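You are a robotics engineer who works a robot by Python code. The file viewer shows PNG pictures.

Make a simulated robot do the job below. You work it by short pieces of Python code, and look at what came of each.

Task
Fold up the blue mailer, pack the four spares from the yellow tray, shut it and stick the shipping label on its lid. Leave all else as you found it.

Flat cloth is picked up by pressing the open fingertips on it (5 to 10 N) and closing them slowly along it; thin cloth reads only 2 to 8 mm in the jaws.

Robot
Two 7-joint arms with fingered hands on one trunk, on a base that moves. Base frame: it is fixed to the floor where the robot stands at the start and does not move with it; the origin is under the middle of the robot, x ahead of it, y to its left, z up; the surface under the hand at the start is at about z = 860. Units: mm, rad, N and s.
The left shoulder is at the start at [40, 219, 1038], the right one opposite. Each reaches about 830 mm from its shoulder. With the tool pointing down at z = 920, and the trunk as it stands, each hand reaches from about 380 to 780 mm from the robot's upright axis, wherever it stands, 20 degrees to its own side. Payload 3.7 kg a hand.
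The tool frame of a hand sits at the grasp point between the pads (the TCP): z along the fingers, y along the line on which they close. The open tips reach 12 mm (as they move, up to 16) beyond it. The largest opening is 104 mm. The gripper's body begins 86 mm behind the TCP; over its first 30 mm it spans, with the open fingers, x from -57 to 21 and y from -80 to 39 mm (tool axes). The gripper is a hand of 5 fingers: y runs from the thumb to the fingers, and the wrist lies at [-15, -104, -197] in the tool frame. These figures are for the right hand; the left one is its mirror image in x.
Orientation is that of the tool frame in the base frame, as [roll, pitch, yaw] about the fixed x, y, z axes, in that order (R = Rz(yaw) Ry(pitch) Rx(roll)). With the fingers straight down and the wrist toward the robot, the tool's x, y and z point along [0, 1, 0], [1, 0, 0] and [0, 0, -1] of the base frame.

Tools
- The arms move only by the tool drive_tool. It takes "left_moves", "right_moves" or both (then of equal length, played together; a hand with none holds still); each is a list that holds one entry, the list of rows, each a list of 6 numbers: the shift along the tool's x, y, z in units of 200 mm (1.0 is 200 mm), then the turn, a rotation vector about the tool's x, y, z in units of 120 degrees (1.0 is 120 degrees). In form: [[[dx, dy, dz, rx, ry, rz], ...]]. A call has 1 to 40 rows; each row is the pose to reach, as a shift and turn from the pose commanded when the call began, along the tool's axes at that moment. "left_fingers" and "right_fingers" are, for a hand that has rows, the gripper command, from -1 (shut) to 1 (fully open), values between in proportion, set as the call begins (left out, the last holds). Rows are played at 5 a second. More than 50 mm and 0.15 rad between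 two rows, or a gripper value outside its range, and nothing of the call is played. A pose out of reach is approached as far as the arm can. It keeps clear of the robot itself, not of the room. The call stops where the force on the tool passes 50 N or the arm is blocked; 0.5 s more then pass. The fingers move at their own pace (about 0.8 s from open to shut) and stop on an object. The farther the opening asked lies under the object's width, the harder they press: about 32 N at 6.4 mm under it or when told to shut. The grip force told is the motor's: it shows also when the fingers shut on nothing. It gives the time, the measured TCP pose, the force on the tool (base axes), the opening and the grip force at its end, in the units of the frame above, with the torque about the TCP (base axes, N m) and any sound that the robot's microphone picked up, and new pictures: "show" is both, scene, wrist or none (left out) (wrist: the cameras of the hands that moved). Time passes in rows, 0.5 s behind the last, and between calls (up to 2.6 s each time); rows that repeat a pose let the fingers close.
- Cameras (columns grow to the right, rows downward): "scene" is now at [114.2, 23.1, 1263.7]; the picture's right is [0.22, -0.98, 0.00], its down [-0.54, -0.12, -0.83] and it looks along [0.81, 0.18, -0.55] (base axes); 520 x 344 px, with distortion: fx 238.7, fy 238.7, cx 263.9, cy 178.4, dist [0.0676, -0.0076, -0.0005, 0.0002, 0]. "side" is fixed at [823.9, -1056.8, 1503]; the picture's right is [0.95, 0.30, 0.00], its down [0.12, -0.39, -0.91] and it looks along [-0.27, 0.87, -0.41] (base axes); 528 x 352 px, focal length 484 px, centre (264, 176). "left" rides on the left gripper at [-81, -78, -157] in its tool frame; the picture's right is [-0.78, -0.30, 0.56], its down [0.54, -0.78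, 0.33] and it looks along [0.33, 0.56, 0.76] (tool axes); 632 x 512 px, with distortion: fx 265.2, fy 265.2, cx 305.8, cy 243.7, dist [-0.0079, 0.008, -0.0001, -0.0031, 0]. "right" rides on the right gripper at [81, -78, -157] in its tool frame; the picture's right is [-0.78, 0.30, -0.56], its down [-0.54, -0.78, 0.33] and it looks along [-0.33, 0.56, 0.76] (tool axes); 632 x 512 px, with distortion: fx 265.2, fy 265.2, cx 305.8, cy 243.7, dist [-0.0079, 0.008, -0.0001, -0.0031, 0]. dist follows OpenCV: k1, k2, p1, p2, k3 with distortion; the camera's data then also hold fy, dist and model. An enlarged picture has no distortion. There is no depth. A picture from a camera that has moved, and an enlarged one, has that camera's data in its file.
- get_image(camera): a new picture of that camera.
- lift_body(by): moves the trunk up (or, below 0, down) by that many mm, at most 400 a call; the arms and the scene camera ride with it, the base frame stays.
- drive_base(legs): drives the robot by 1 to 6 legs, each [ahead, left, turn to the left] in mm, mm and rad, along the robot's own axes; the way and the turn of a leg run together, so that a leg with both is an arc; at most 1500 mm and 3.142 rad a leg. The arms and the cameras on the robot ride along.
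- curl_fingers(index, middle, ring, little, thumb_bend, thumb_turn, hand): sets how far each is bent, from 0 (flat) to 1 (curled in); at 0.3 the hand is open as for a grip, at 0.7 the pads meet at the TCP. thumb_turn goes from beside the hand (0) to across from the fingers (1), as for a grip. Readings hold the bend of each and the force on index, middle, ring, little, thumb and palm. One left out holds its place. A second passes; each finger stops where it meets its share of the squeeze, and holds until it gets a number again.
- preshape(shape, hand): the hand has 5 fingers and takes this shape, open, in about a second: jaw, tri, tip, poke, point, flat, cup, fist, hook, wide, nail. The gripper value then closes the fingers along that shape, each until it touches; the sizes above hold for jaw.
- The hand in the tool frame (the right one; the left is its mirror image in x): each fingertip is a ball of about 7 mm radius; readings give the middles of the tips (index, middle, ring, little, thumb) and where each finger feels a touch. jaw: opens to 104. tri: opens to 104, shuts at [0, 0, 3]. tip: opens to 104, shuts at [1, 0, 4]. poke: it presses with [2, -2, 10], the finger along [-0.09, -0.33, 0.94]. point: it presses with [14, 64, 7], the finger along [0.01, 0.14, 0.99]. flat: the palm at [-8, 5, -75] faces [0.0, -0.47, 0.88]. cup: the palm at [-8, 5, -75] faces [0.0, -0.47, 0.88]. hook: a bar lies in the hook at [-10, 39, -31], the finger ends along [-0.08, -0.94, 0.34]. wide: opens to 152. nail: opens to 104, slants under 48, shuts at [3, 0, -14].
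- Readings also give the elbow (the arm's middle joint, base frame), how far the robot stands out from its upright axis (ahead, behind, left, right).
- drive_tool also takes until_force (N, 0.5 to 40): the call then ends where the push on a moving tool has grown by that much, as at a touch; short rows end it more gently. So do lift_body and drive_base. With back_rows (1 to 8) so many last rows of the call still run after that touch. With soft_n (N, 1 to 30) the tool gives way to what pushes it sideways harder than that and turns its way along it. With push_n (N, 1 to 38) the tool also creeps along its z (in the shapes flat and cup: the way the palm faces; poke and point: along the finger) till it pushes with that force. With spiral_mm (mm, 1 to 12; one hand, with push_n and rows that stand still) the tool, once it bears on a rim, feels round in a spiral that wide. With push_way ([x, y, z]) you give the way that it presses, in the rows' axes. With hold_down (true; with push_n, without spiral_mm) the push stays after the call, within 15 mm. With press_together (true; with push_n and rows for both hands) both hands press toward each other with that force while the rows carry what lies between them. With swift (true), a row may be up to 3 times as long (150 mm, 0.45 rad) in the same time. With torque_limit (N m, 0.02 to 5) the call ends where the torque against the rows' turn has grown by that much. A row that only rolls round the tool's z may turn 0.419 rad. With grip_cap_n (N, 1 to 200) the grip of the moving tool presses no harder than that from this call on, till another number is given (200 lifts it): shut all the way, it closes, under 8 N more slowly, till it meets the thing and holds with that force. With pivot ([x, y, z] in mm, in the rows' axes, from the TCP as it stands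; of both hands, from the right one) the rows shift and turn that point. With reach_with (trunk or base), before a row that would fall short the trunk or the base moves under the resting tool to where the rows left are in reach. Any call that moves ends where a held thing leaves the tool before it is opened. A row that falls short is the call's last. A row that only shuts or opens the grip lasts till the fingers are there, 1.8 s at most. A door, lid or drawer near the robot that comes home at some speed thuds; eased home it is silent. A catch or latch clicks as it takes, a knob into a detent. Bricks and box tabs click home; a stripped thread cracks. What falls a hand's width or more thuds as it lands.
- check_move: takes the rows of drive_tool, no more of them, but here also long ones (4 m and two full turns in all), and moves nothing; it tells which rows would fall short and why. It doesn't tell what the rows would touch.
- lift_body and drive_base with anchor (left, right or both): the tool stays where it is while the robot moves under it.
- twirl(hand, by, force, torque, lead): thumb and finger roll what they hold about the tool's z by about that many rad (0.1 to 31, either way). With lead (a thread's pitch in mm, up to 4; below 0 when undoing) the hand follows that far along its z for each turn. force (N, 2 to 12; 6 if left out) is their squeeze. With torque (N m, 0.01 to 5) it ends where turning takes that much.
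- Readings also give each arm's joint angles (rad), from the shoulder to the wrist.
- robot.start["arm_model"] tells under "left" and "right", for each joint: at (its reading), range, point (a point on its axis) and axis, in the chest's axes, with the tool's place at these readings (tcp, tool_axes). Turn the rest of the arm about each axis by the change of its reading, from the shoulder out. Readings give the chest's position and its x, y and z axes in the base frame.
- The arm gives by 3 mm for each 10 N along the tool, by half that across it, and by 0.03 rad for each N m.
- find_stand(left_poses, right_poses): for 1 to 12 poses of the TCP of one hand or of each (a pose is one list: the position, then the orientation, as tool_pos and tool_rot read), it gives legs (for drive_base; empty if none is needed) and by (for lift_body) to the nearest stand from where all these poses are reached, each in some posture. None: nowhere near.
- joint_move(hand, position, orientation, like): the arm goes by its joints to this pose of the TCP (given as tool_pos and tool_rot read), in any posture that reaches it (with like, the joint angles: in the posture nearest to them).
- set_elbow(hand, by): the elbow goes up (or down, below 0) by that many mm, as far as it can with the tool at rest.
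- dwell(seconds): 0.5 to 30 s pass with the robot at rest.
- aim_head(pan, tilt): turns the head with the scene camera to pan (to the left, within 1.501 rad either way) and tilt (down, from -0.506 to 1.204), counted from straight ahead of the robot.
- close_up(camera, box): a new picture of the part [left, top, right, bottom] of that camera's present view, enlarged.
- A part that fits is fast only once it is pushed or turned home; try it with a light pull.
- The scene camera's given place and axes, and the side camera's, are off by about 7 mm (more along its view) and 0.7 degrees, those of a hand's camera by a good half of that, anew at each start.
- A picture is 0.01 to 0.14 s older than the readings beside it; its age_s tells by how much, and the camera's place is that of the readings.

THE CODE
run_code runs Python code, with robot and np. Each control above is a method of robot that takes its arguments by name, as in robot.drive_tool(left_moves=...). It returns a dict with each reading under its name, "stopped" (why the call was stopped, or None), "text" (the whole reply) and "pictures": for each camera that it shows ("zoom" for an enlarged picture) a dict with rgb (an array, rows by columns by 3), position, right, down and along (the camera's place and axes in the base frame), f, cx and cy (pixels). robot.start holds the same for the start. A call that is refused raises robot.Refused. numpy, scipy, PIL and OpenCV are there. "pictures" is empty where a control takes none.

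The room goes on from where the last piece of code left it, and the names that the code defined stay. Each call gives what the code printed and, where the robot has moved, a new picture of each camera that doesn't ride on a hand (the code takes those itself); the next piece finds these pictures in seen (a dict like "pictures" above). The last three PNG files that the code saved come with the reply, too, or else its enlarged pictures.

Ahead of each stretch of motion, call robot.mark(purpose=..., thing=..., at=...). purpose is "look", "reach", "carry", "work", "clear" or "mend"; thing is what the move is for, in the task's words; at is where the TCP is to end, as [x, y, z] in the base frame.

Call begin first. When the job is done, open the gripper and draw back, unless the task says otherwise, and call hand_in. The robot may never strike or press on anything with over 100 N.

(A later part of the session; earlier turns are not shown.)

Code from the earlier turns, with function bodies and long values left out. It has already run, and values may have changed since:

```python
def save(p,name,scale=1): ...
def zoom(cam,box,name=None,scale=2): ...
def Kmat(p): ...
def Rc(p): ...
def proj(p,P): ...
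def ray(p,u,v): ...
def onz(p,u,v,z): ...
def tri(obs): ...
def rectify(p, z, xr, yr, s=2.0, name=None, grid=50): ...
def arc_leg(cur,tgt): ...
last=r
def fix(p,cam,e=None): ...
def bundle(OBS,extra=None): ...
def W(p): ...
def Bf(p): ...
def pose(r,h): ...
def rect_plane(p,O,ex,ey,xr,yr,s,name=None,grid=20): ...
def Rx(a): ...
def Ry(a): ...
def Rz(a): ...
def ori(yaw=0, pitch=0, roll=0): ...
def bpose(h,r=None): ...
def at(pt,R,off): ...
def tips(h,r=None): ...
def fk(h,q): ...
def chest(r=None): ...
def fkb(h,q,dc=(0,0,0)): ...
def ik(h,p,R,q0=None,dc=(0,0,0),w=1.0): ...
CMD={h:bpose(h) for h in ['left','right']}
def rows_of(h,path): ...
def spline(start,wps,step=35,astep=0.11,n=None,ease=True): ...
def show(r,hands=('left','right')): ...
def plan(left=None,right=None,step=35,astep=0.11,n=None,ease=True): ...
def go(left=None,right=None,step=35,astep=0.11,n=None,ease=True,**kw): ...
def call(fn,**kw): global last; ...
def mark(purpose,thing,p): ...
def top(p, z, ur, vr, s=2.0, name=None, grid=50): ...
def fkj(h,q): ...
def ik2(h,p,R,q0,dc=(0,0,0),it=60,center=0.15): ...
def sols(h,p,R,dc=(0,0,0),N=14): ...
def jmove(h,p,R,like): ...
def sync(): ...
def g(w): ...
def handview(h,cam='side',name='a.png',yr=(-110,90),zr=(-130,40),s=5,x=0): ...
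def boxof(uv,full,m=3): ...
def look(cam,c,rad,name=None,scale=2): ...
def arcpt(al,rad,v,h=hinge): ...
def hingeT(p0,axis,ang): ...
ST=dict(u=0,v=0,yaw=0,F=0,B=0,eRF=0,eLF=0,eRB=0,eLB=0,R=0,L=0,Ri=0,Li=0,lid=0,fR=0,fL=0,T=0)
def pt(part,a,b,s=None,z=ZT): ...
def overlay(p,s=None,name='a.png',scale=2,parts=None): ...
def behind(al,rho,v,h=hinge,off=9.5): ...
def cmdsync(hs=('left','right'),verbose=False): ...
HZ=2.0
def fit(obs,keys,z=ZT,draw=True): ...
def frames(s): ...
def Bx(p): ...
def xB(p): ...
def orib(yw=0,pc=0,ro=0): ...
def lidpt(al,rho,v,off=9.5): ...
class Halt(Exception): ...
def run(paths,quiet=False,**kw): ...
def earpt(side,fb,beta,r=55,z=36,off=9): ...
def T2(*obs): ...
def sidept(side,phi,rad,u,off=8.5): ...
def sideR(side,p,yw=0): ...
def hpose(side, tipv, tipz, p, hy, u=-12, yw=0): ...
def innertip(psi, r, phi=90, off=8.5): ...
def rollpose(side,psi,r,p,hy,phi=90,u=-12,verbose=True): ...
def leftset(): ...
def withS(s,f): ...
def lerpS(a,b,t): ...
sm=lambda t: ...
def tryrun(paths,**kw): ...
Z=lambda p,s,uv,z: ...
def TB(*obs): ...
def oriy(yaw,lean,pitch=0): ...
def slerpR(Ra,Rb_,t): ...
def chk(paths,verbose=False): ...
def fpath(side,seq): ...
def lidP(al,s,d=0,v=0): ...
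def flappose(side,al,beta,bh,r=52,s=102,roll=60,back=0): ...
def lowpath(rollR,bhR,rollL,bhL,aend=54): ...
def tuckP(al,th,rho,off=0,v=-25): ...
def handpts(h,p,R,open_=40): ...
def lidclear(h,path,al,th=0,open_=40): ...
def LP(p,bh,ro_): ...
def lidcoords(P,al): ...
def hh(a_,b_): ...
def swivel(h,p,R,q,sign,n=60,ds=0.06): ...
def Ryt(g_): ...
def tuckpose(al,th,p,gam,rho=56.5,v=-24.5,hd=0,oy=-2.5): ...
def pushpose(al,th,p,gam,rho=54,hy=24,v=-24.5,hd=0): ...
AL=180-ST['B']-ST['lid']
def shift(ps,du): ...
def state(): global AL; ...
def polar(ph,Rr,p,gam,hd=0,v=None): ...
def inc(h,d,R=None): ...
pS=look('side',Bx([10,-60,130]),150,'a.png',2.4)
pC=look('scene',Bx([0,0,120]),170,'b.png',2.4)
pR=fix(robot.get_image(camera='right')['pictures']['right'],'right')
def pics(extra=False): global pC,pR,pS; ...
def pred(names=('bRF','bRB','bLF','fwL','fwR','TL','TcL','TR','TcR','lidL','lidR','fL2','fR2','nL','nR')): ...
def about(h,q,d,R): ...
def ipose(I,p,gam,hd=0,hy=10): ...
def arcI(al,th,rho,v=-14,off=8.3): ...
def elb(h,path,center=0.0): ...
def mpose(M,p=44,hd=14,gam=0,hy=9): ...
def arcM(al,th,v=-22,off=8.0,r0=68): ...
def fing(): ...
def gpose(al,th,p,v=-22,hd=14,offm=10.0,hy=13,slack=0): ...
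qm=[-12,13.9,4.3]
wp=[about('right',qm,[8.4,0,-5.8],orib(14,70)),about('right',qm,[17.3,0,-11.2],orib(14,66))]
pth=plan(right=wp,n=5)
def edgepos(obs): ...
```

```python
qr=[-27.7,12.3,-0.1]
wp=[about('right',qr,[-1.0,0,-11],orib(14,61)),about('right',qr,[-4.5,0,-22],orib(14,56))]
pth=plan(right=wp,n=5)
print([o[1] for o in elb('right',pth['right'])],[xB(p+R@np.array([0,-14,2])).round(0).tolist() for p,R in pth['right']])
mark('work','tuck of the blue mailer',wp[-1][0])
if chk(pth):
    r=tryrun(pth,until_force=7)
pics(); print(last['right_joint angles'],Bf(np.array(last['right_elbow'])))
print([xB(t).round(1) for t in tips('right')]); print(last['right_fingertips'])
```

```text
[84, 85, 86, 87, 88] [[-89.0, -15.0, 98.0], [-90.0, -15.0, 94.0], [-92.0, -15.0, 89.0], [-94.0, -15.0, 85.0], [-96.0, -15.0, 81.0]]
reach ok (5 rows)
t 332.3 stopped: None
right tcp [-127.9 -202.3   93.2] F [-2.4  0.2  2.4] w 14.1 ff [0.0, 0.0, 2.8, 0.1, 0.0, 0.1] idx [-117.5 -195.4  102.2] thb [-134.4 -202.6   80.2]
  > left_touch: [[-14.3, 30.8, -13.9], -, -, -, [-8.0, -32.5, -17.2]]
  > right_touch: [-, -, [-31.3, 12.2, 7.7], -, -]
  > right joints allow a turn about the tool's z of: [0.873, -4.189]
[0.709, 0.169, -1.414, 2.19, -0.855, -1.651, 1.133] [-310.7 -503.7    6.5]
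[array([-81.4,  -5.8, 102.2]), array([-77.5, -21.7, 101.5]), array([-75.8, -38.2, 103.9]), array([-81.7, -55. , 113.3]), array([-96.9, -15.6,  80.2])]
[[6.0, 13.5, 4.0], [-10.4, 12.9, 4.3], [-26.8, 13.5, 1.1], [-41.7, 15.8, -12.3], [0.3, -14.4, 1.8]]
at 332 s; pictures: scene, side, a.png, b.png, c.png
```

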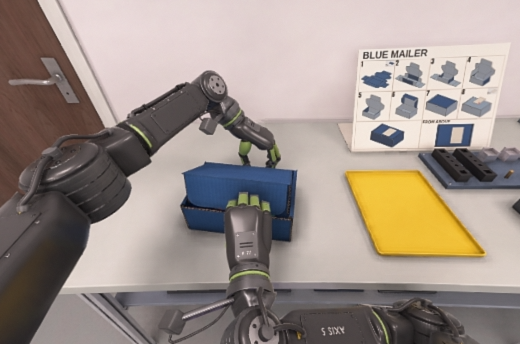

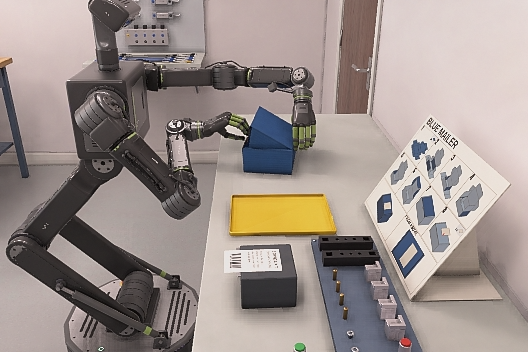

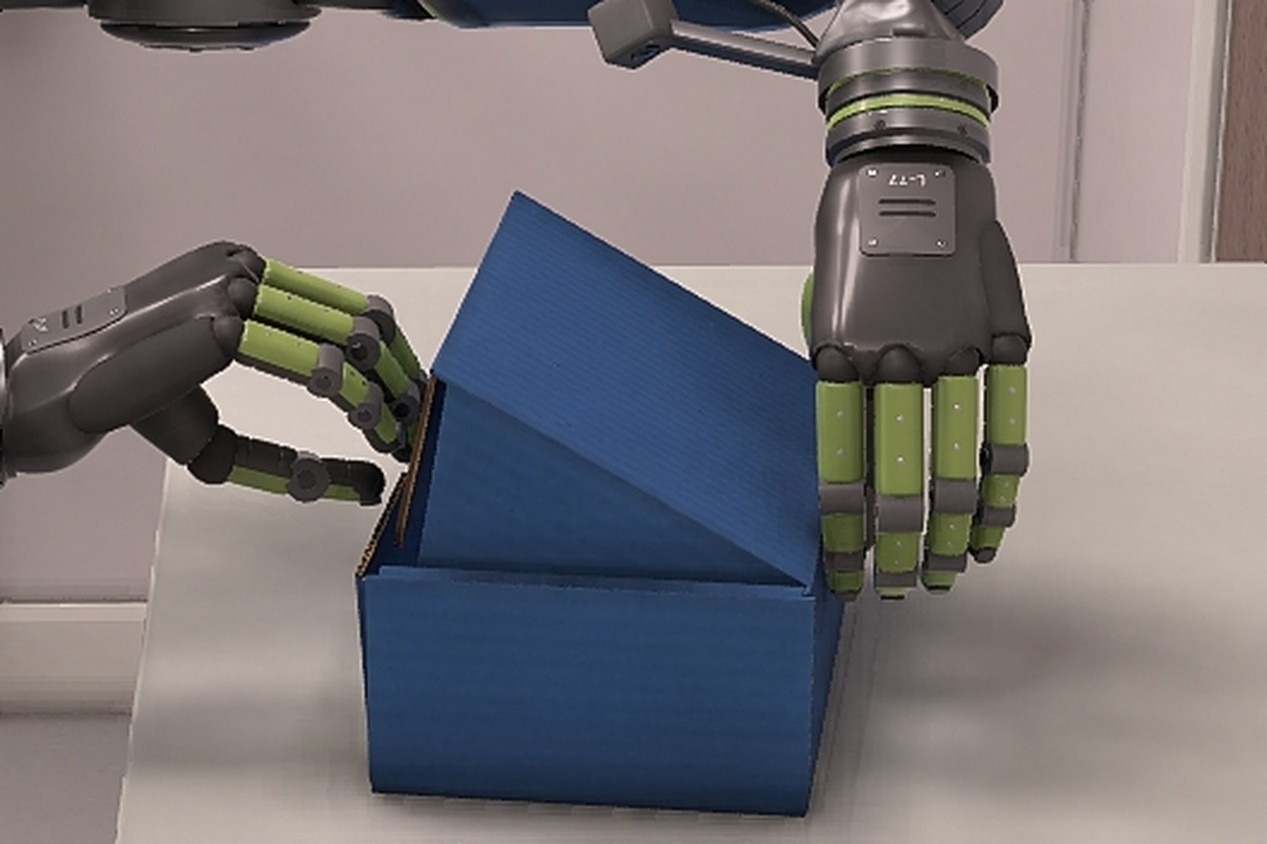

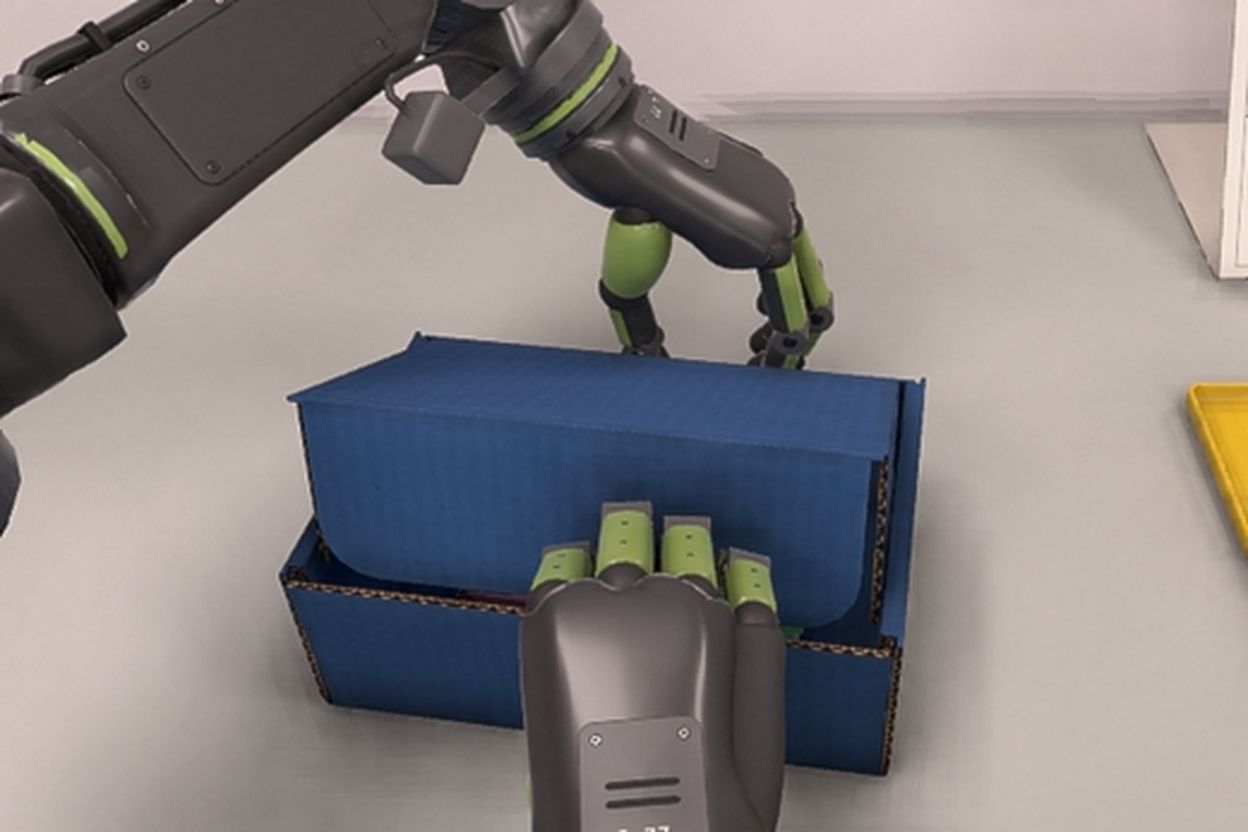

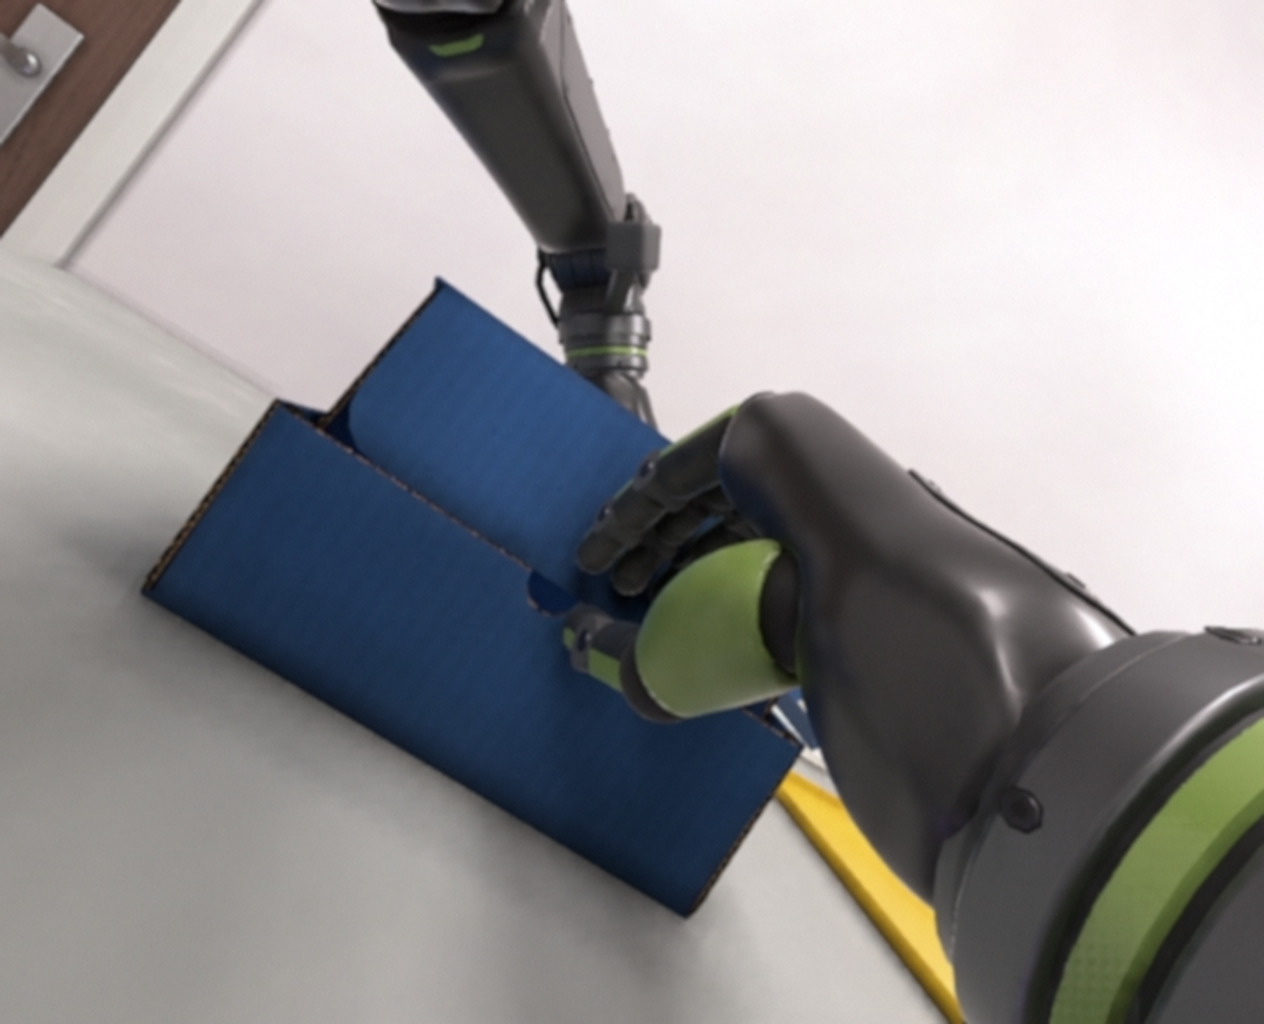

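```python
fit([(pS,2.4,{'bRF':(372,790),'bRB':(807,815),'lidL':(516,192),'fwR':(359,576),'lidR':(432,371),'TR':(401,545)}),
     (pC,2.4,{'bLF':(329,699),'lidL':(289,398),'bRF':(884,773),'fwR':(898,652),'lidR':(887,459),'bwL':(417,335),'TL':(362,575),'TR':(800,628),'fwL':(285,583)}),
     (pR,2,{'lidL':(438,279),'fwL':(275,402),'fwR':(802,747),'bLF':(142,592),'bRF':(689,917)})],['u','v','yaw','lid','T'],z=HZ)
state(); fing()
RL=CMD['left'][1]; print([ (xB(t)-xB(bpose('left')[0])).round(1) for t in tips('left')])
def lpress(al,s=105,v=-8,gap=0): return (Bx(lidP(al,s,-(8.5+gap),v)+[-1.8,0,3]),RL)
AL0=AL
wp=[inc('left',[4,0,36]),(Bx([40,-14,142]),RL),lpress(AL0,gap=9),lpress(AL0-1),lpress(20)]
print([xB(w[0]).round(0) for w in wp])
pl=spline(CMD['left'],wp,step=22)
print(len(pl),lidclear('left',pl,AL0,ST['T'],30))
n=len(pl); c0=CMD['right']; pr=[c0]*(n-3)+[inc('right',[-1,0,0]),inc('right',[-2.5,0,0]),inc('right',[-4,0,0])]
pth={'left':pl,'right':pr}
chk(pth)
```

```text
{'u': -36.2, 'v': -202.9, 'yaw': -9.3, 'lid': 57.5, 'T': 107.4} rms mm 1.69 max 7.2
al 29.4 th 107.4 hinge [74.2  0.  81.4] pinch [-89.2 -10.6  91.2] crease [-56.5   0.  155. ] rho 71.7 F [-2.4 -0.2  2.4] M tcp [-0.05, -0.07, -0.04] M crease 0.157 M hinge 0.296 cmd [-90.1 -14.5  92. ] meas [-90.6 -14.2  93.2]
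tip [-72.3   0.   80.7]
i [-81.5  -5.7 102.2] rho 56.9 off 13.5
m [-77.6 -21.7 101.5] rho 56.7 off 9.5
r [-75.9 -38.1 103.9] rho 54.1 off 8.3
l [-81.8 -54.9 113.3] rho 46.1 off 16.1
t [-97.  -15.5  80.2] rho 81.6 off 24.1
[array([ -4. , -21.6,  -4.1]), array([ 13. , -20.6,  -3.9]), array([ 28.9, -19.1,  -0.4]), array([ 45. , -19.2,  12.9]), array([-2.1, 22.5, -3.1])]
[array([ 90., -21., 102.]), array([ 40., -14., 142.]), array([ -9.,  -8., 151.]), array([-14.,  -8., 142.]), array([-22.,  -8., 128.])]
10 [(3, 0), (8, 0), (19, 0), (25, 0), (24, 0), (20, 0), (14, 0), (8, 0), (-3, 0), (0, 1)]
reach ok (10 rows)
at 332 s; pictures: scene, side
```

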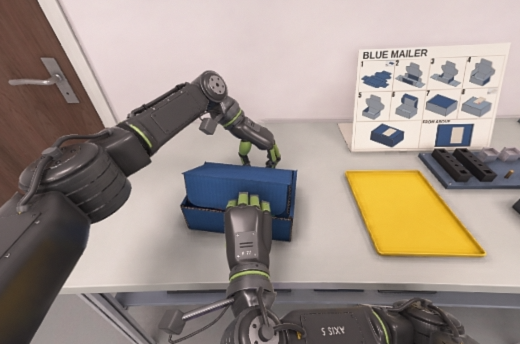

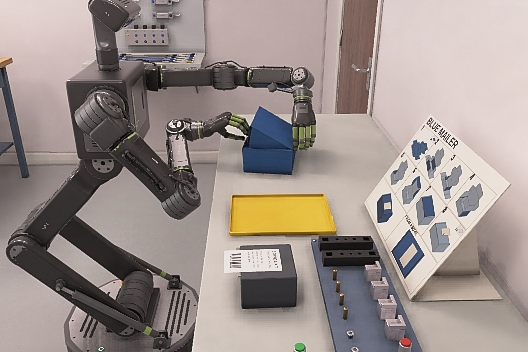

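```python
wp=[inc('left',[4,0,36]),(Bx([40,-14,138]),RL),lpress(28,gap=9),lpress(27),lpress(18)]
pl=spline(CMD['left'],wp,step=22)
pl=[CMD['left'],inc('left',[0.5,0,3])]+pl
n=len(pl)
pr=[inc('right',[0,0,-3.5]),inc('right',[0,0,-8])]; pr=pr+[pr[-1]]*(n-5)+[inc('right',[-1,0,-8]),inc('right',[-3,0,-7.5]),inc('right',[-5,0,-7])]
pth={'left':pl,'right':pr}
mark('work','lid of the blue mailer',wp[-1][0])
if chk(pth):
    r=tryrun(pth)
pics(); print([xB(t).round(1) for t in tips('right')],[xB(t).round(1) for t in tips('left')])
```

```text
reach ok (12 rows)
t 335.3 stopped: None
left tcp [ -59.8 -206.3  124.4] F [0.8 0.2 0.9] w 27.9 ff [1.4, 0.0, 0.0, 0.0, 0.1, 0.1] idx [ -67.  -229.6  120.7] thb [ -58.2 -183.8  121.3]
right tcp [-133.2 -201.3   84.2] F [ 0.4 -0.3 -0.3] w 13.3 ff [0.0, 0.0, 0.0, 0.1, 0.1, 0.1] idx [-122.9 -194.4   93.2] thb [-139.7 -201.7   71.2]
  > left_touch: [[-9.5, 23.7, 13.0], -, -, -, -]
  > left joints allow a turn about the tool's z of: [1.222, -4.014]
  > right joints allow a turn about the tool's z of: [0.873, -4.189]
[array([-86.9,  -5.6,  93.2]), array([-82.9, -21.5,  92.5]), array([-80.6, -39. ,  95.5]), array([-87. , -54.8, 104.3]), array([-102.3,  -15.5,   71.2])] [array([-26.1, -31.3, 120.7]), array([ -9.7, -27.8, 120.5]), array([  6.2, -26.2, 124.1]), array([ 22.4, -26.2, 137.3]), array([-24.8,  15.3, 121.3])]
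at 335 s; pictures: scene, side, a.png, b.png, c.png
```

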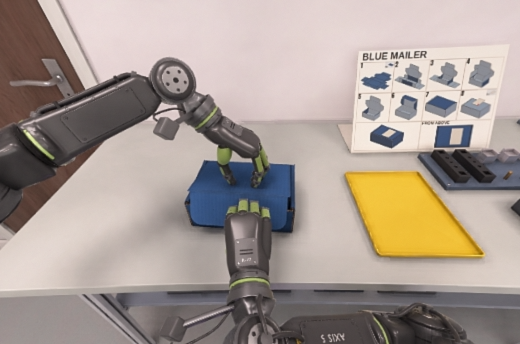

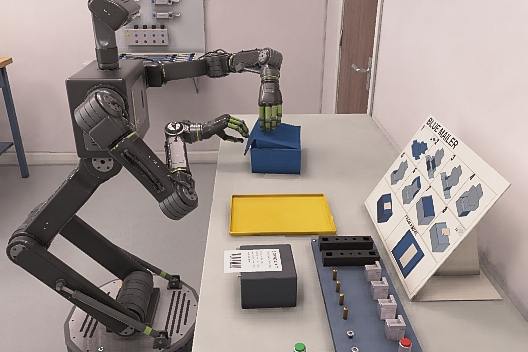

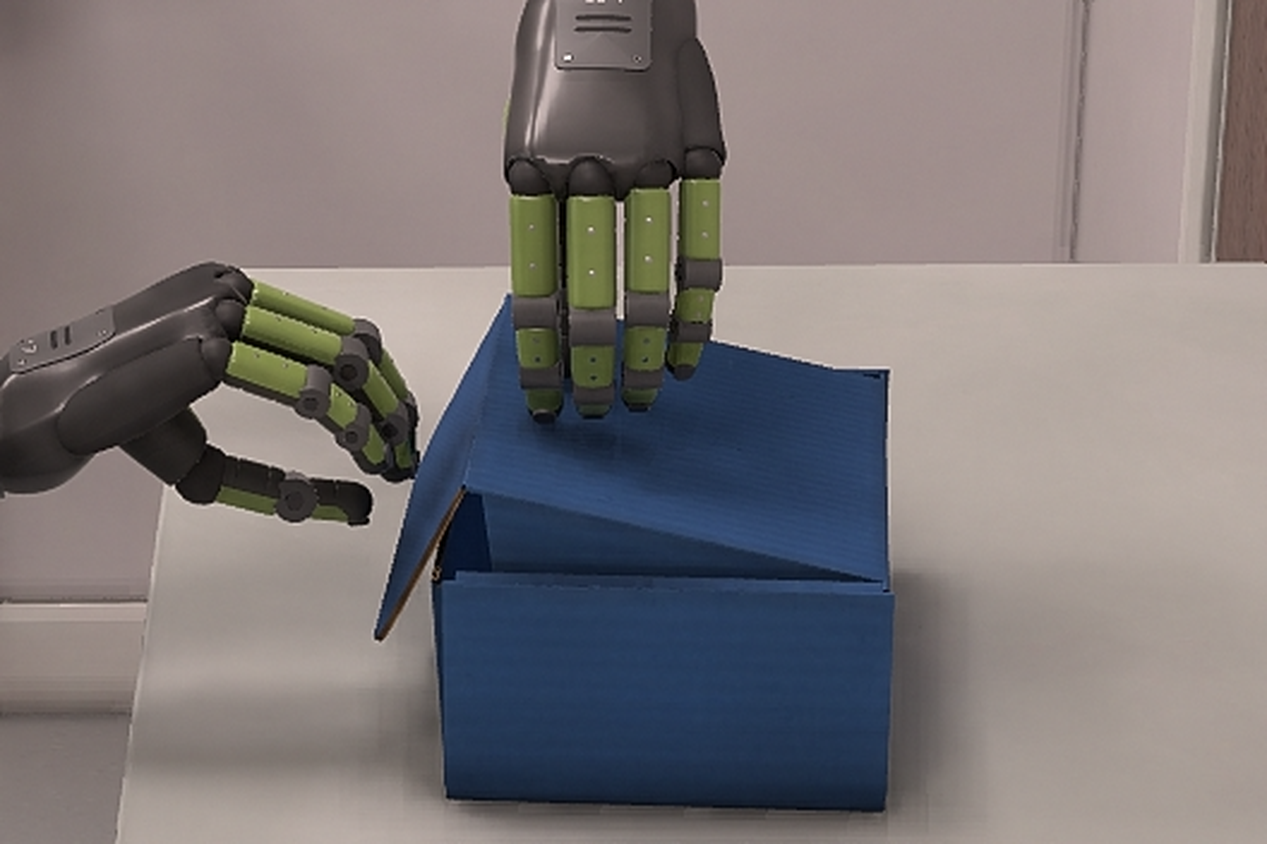

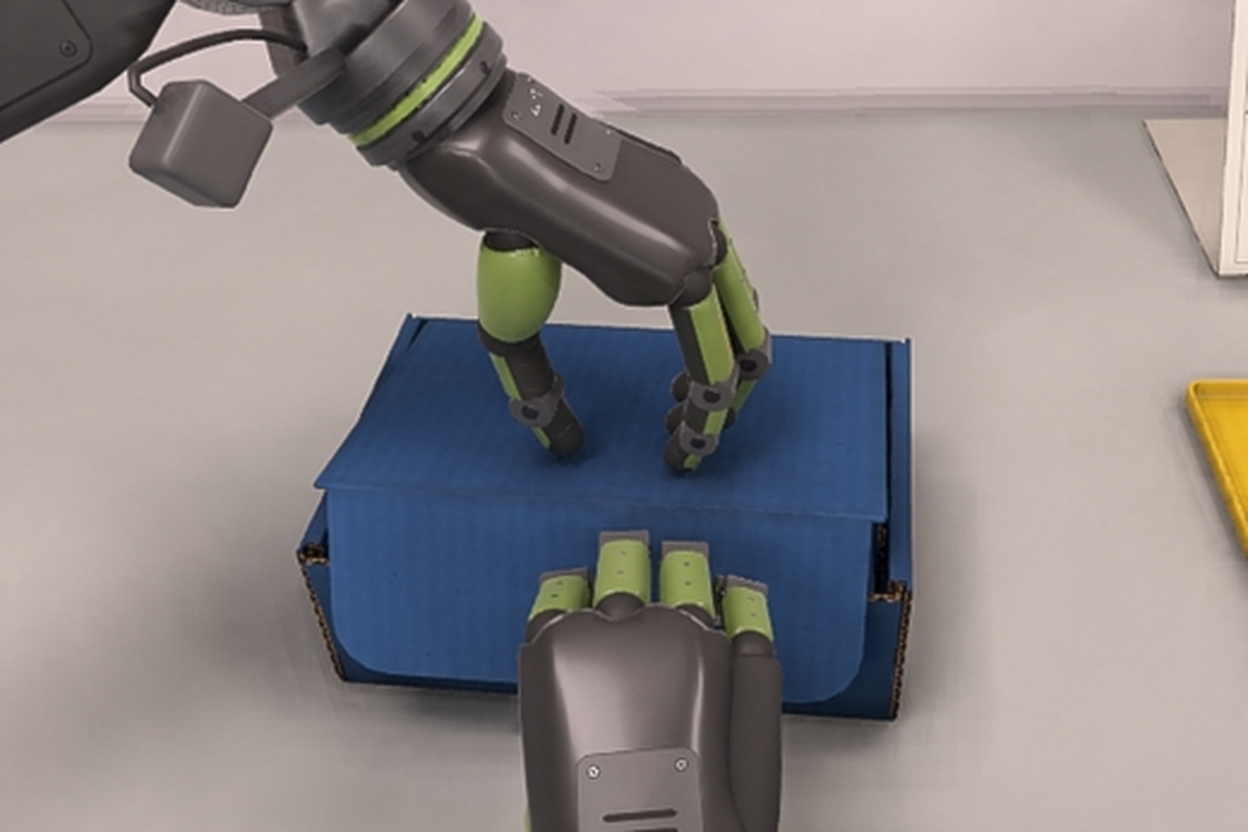

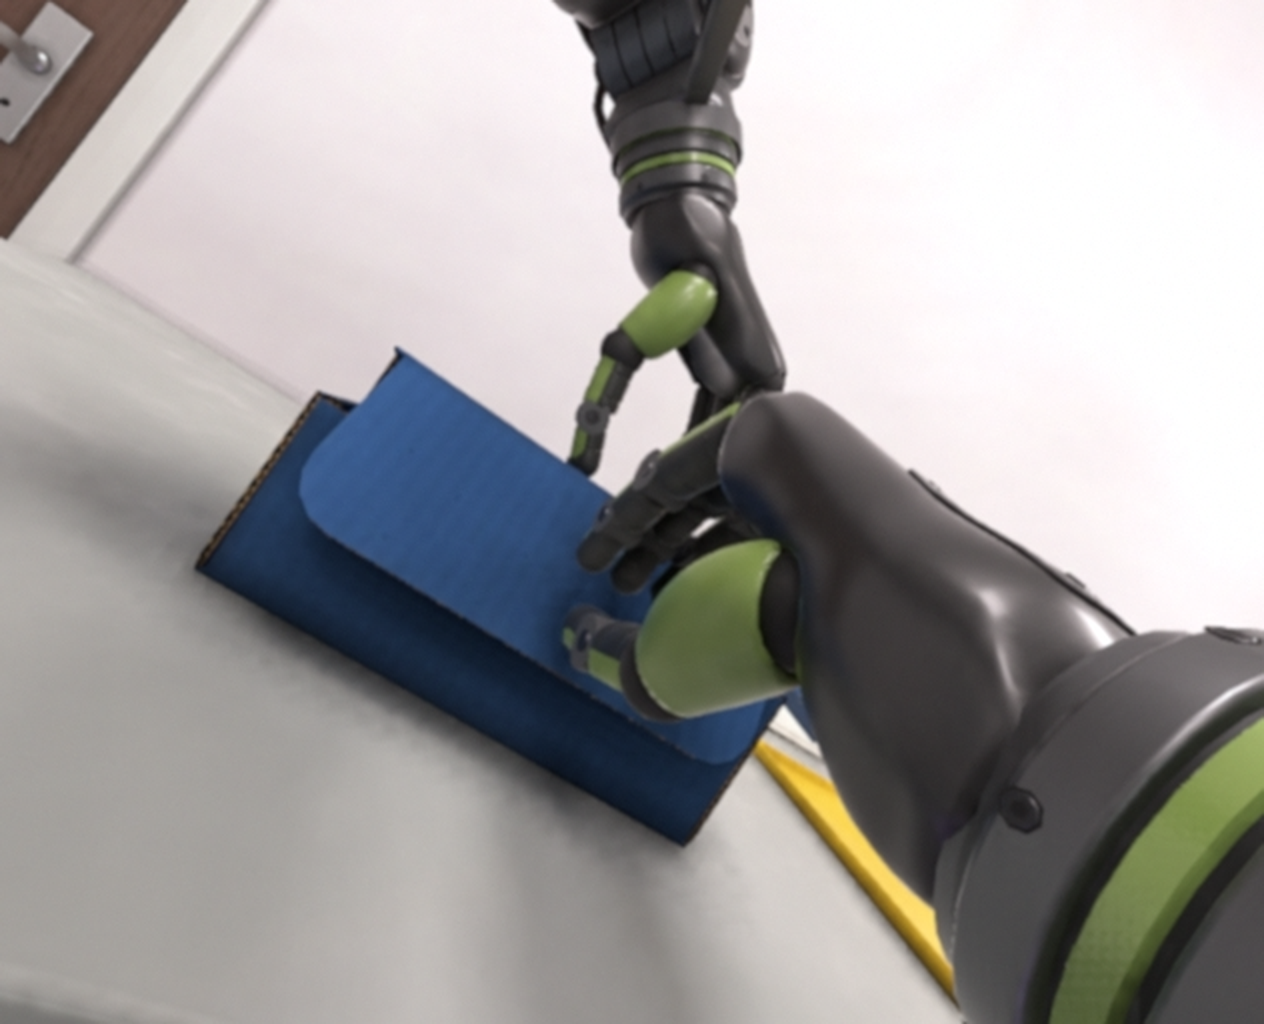

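```python
fit([(pS,2.4,{'bRF':(446,797),'bRB':(885,810),'lidL':(506,296),'fwR':(434,580),'lidR':(464,489),'TR':(377,636),'bwL':(888,371),'bwR':(889,590)}),
     (pC,2.4,{'bLF':(342,680),'lidL':(316,487),'bRF':(894,718),'fwR':(908,596),'lidR':(886,521),'bwL':(407,316),'TL':(378,673),'TR':(808,701),'fwL':(301,559),'bwR':(909,342)}),
     (pR,2,{'lidL':(397,349),'fwL':(317,394),'bLF':(195,568),'bRF':(688,846),'TL':(322,533),'TR':(712,762)})],['u','v','yaw','lid','T'],z=HZ)
state(); fing()
print([xB(t).round(1) for t in tips('left')])
for lean in (0,6,10,14):
    R=Rz(ST['yaw'])@Ry(-lean)@ori(-84,0); 
    P=Bx([85.5,-18,66]); wp=[inc('left',[5,0,25]),(Bx([70,-16,135]),R),(Bx([92,-18,100]),R),(P,R)]
    print(lean,'wrist',(P+R@np.array([15,-104,-197])).round(0),'cam',xB(P+R@np.array([-81,-78,-157])).round(0),end=' '); chk(plan(left=wp))
```

```text
{'u': -16.2, 'v': -202.5, 'yaw': -5.3, 'lid': 74.3, 'T': 75.7} rms mm 1.89 max 5.7
al 12.6 th 75.7 hinge [74.2  0.  81.4] pinch [-115.    -6.2   82.2] crease [-72.2   0.  114.1] rho 53.4 F [ 0.5 -0.2 -0.3] M tcp [0.0, -0.02, 0.0] M crease -0.049 M hinge -0.078 cmd [-115.8  -10.1   85. ] meas [-116.6   -9.7   84.2]
tip [-106.6    0.    46.3]
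i [-107.    -1.8   93.2] rho 34.4 off 21.5
m [-104.1  -17.9   92.5] rho 33.7 off 18.7
r [-103.   -35.5   95.5] rho 30.5 off 19.0
l [-110.5  -50.9  104.3] rho 26.1 off 29.7
t [-123.   -10.6   71.2] rho 61.2 off 26.0
[array([-48.1, -31.7, 120.7]), array([-31.5, -29.3, 120.5]), array([-15.5, -28.8, 124.1]), array([  0.6, -30. , 137.3]), array([-43.6,  14.8, 121.3])]
0 wrist [  81. -124.  263.] cam [ -3.  51. 223.] reach ok (8 rows)
6 wrist [  60. -122.  262.] cam [-19.  51. 213.] reach ok (8 rows)
10 wrist [  47. -121.  261.] cam [-29.  51. 205.] reach ok (8 rows)
14 wrist [  33. -120.  258.] cam [-39.  51. 197.] reach ok (8 rows)
at 335 s; pictures: scene, side
```

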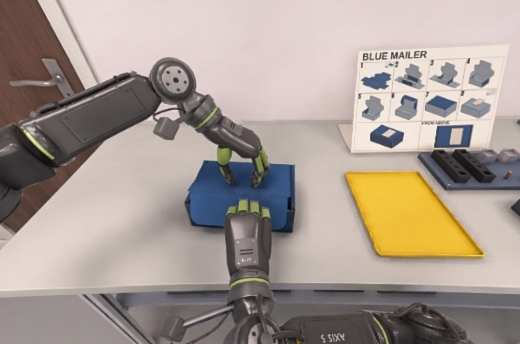

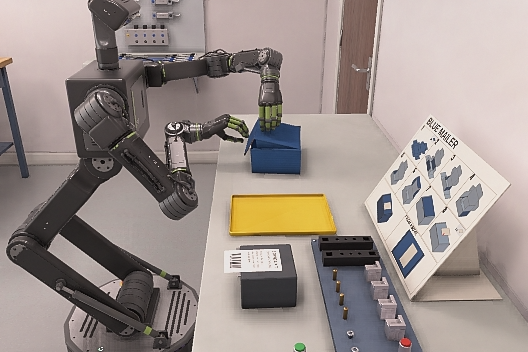

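```python
def tpose(T,p,hd=10,w=43):
    R=orib(hd,p); return (Bx(T)-R@np.array([0,-(w/2+8),2.5]),R)
RLb=Rz(ST['yaw'])@Ry(-5)@ori(-84,0)
wl=[inc('left',[8,0,24]),(Bx([55,-14,138]),RLb),(Bx([93,-16,100]),RLb),(Bx([91,-16,72]),RLb),(Bx([87.3,-16,66]),RLb)]
wr=[tpose([-132,-10,58],66),tpose([-130,-10,54],75)]
pth=plan(left=wl,right=wr,step=25)
print(lidclear('left',pth['left'],25,76,30)); print(lidclear('right',pth['right'],25,76,43)); print(lidclear('right',pth['right'],13,76,43))
print([o[1] for o in elb('right',pth['right'])])
mark('mend','lid of the blue mailer',wr[-1][0])
if chk(pth):
    r=tryrun(pth,right_fingers=g(43))
pics(); print([xB(t).round(1) for t in tips('right')],[xB(t).round(1) for t in tips('left')],Bf(np.array(last['right_elbow'])))
```

```text
[(0, 0), (4, 0), (10, 0), (19, 0), (27, 0), (30, 0), (24, 0), (12, 0), (6, 0), (1, 8)]
[(0, 1), (1, 1), (3, 1), (5, 1), (7, 1), (8, 1), (9, 1), (10, 1), (11, 1), (11, 1)]
[(13, 1), (15, 1), (18, 1), (20, 1), (22, 1), (23, 4), (22, 4), (21, 4), (21, 4), (20, 4)]
[95, 96, 97, 98, 98, 99, 99, 100, 100, 100]
reach ok (10 rows)
t 337.8 stopped: None
left tcp [  70.8 -226.5   66.8] F [ 0.9 -0.3  0.1] w 29.3 ff [0.5, 0.0, 0.0, 0.0, 0.8, 0.1] idx [  64.9 -248.4   62.4] thb [  71.3 -203.8   63.5]
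right tcp [-140.8 -199.7   83.3] F [-0.4  0.4  0.3] w 41.9 ff [0.0, 0.1, 0.0, 0.1, 0.1, 0.1] idx [-129.2 -193.3  109.9] thb [-145.6 -200.    53.6]
  > left_touch: [[-15.4, 33.8, -18.2], -, -, -, [-7.9, -32.1, -18.5]]
  > left joints allow a turn about the tool's z of: [0.175, -2.967]
  > right joints allow a turn about the tool's z of: [1.047, -3.665]
[array([-113.4,   -1.3,  109.9]), array([-112.1,  -17.4,  110.4]), array([-111.2,  -35.6,  111.7]), array([-121.3,  -49.5,  116. ]), array([-129. ,   -9.5,   53.6])] [array([ 85. , -38.2,  62.4]), array([102.3, -36.5,  64.1]), array([117.8, -34.8,  69. ]), array([132.7, -34.8,  83.6]), array([87.2,  6.8, 63.5])] [-323.5 -521.3    2.5]
at 338 s; pictures: scene, side, a.png, b.png, c.png
```

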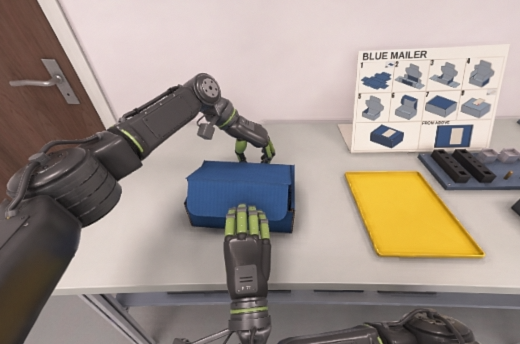

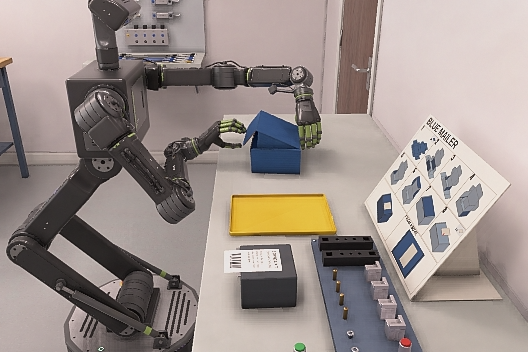

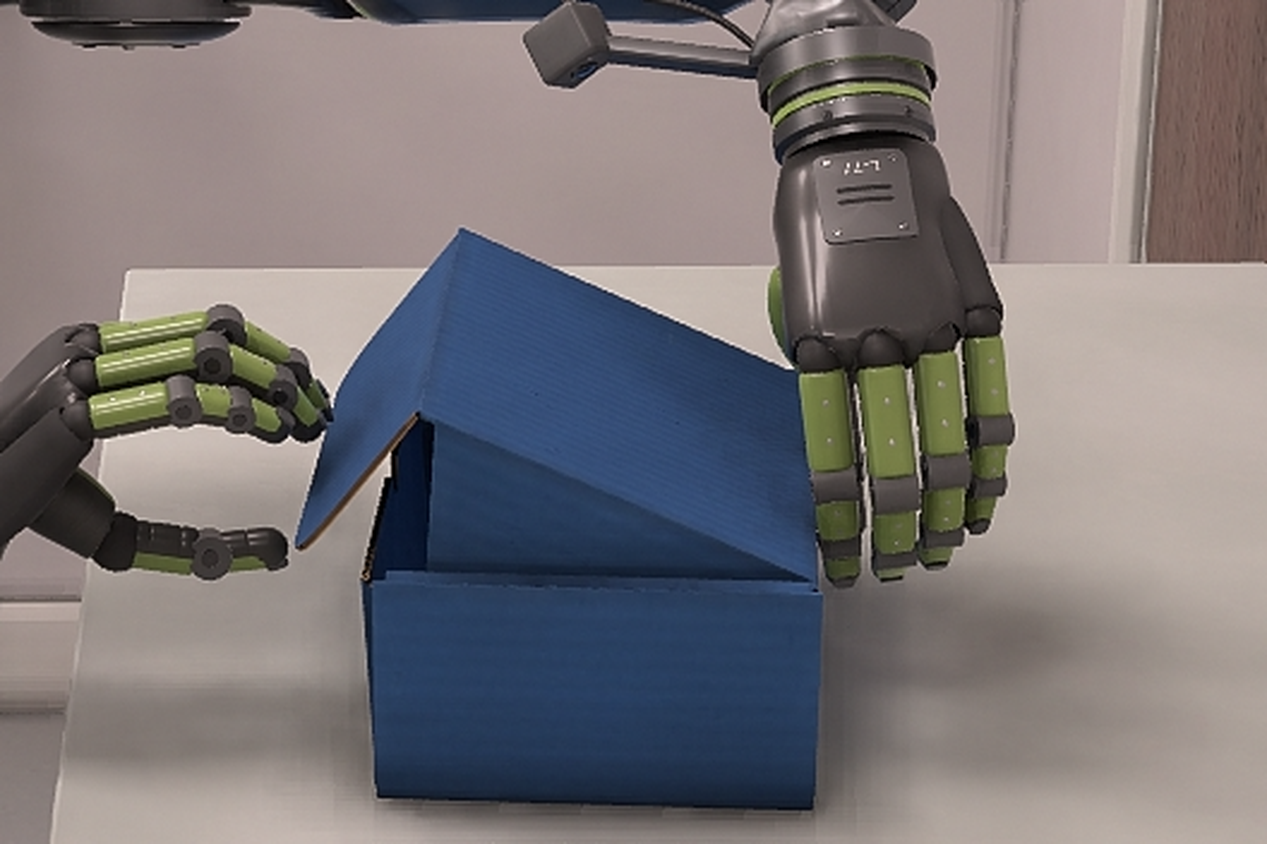

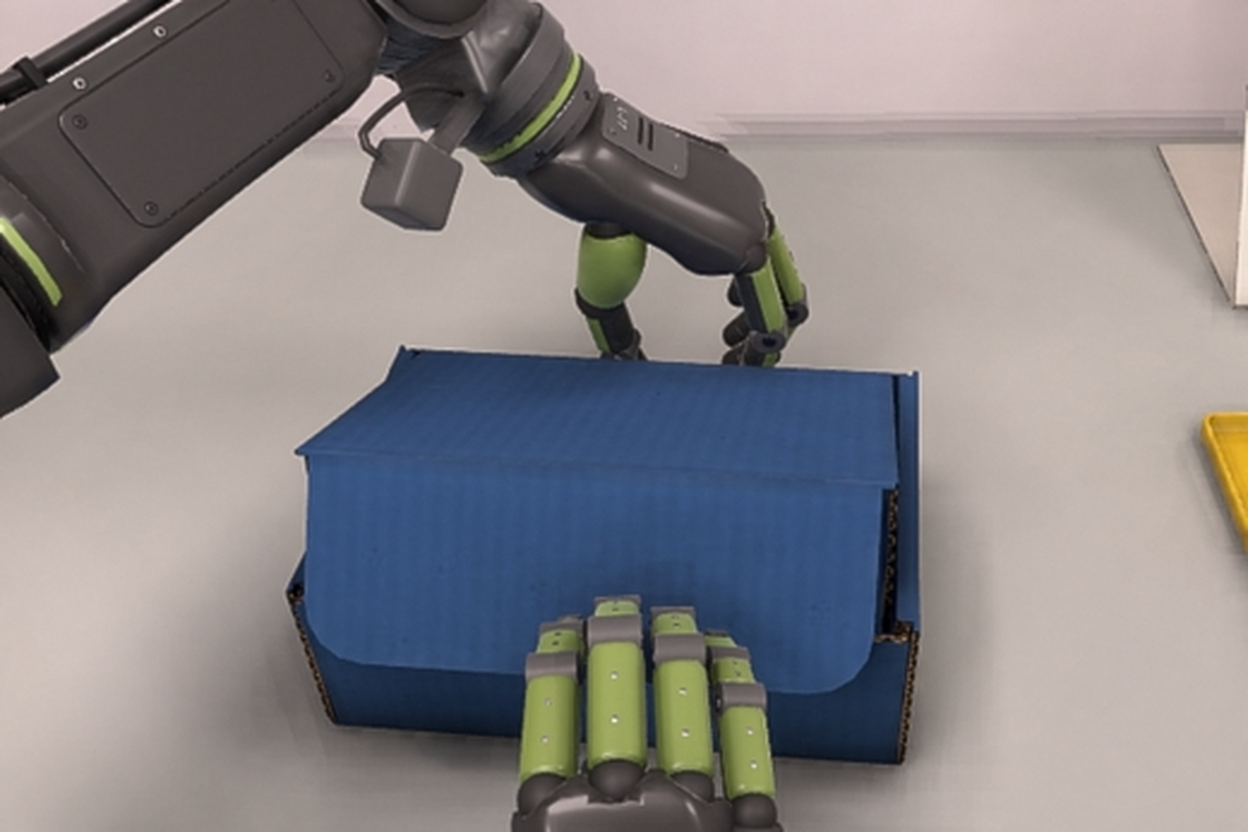

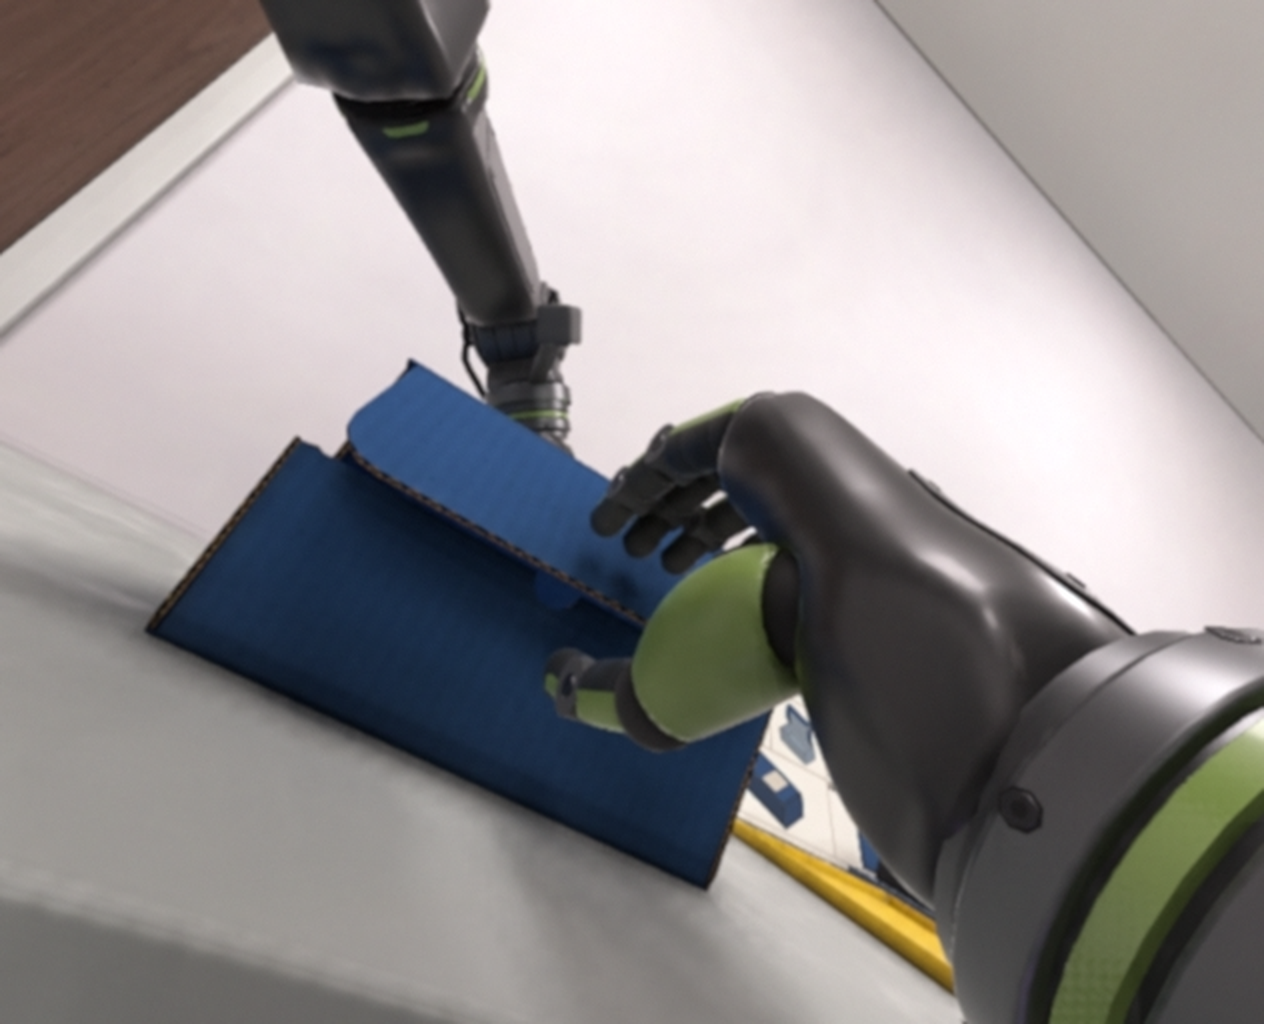

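```python
fit([(pS,2.4,{'bRF':(377,795),'bRB':(813,807),'lidL':(461,229),'fwR':(363,578),'lidR':(418,413),'TR':(297,546),'bwR':(818,588)}),
     (pC,2.4,{'bLF':(335,723),'lidL':(297,452),'bRF':(902,762),'fwR':(917,636),'lidR':(897,487),'bwL':(402,348),'TL':(352,662),'TR':(812,693),'fwL':(290,596),'bwR':(916,374)}),
     (pR,2,{'lidL':(410,361),'fwL':(295,439),'bLF':(146,629),'bRF':(710,888),'TL':(361,458)})],['u','v','yaw','lid','T'],z=HZ)
state(); fing()
print('tip',edgepos([(pC,2.4,[(400,666),(500,673)]),(pR,2,[(420,497),(560,577)])]))
th0=ST['T']
def lift(al,du=5,dz=-8.5,p=76): return tpose(tuckP(al,th0,76,0,-10)+[du,0,dz],p)
wp=[lift(AL,2,-15),lift(AL),lift(30,p=73),lift(37,p=68)]
pth=plan(right=wp,step=14)
for w,al in zip(wp,(AL,AL,30,37)): print(xB(w[0]).round(0),lidclear('right',[w],al,th0,43))
print([o[1] for o in elb('right',pth['right'])]); chk(pth)
```

```text
{'u': -17.0, 'v': -202.0, 'yaw': -5.6, 'lid': 63.5, 'T': 75.9} rms mm 1.89 max 4.5
al 23.4 th 75.9 hinge [74.2 -0.  81.4] pinch [-120.3   -6.5   81.7] crease [-63.5   0.  141. ] rho 82.1 F [-0.4  0.3  0.3] M tcp [0.02, 0.03, 0.01] M crease 0.07 M hinge 0.085 cmd [-124.   -10.2   83.1] meas [-123.5   -9.8   83.3]
tip [-109.7    0.    80.7]
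i [-112.6   -2.3  109.9] rho 54.5 off 20.0
m [-111.2  -18.4  110.4] rho 53.3 off 19.3
r [-110.1  -36.7  111.7] rho 51.6 off 19.2
l [-120.2  -50.6  116. ] rho 54.4 off 29.8
t [-128.1  -10.6   53.6] rho 108.7 off -1.9
tip [-108.    79.4]
[-101.   -9.   95.] [(3, 1)]
[-98.  -9. 102.] [(3, 4)]
[-96.  -9. 122.] [(3, 4)]
[-89.  -8. 144.] [(3, 4)]
[100, 96, 92, 88, 84, 81, 78]
reach ok (7 rows)
at 338 s; pictures: scene, side
```

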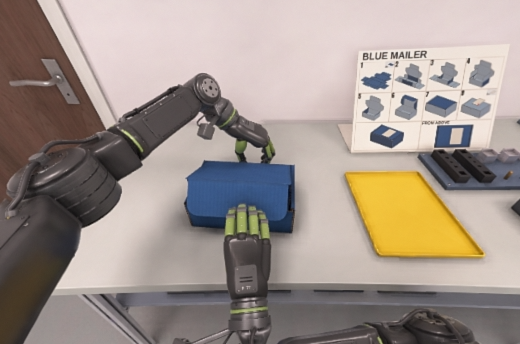

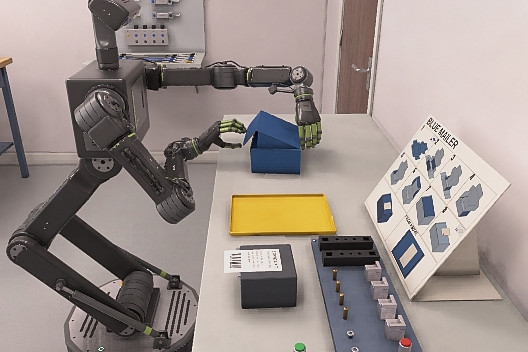

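```python
wp=[tpose([-110,-10,63],79),lift(23,6,-9,79),lift(30,6,-8.5,76),lift(37.5,6,-8.5,70),tpose([-118,-10,115],66),tpose([-120,-10,131],62),tpose([-100,-10,149],56)]
pth=plan(right=wp,step=15,astep=0.1)
print([xB(p+R@np.array([0,-29.5,2.5])).round(0)[[0,2]].tolist() for p,R in pth['right']])
print([o[1] for o in elb('right',pth['right'])],[o[2] for o in elb('right',pth['right'])][-3:])
mark('mend','lid of the blue mailer',wp[-1][0])
if chk(pth):
    r=tryrun(pth)
pics(); print([xB(t).round(1) for t in tips('right')],Bf(np.array(last['right_elbow'])))
```

```text
[[-119.0, 58.0], [-109.0, 64.0], [-102.0, 73.0], [-101.0, 87.0], [-99.0, 105.0], [-97.0, 117.0], [-116.0, 115.0], [-119.0, 125.0], [-119.0, 137.0], [-111.0, 144.0], [-100.0, 149.0]]
[99, 95, 91, 87, 82, 78, 81, 78, 74, 72, 71] [np.float64(-1.68), np.float64(-1.69), np.float64(-1.68)]
reach ok (11 rows)
t 340.4 stopped: None
right tcp [-102.8 -200.2  174.9] F [-0.2 -0.6 -1.1] w 42.0 ff [0.0, 0.0, 0.0, 0.0, 0.1, 0.0] idx [ -83.2 -193.4  196.1] thb [-117.  -201.1  148.4]
  > right joints allow a turn about the tool's z of: [0.698, -5.061]
[array([-66.7,   2.1, 196.1]), array([-65.1, -13.9, 197. ]), array([-63.6, -32.1, 198.8]), array([-71.7, -45.6, 206.9]), array([-99.6,  -8.9, 148.4])] [-280.1 -473.8   40.3]
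at 340 s; pictures: scene, side, a.png, b.png, c.png
```

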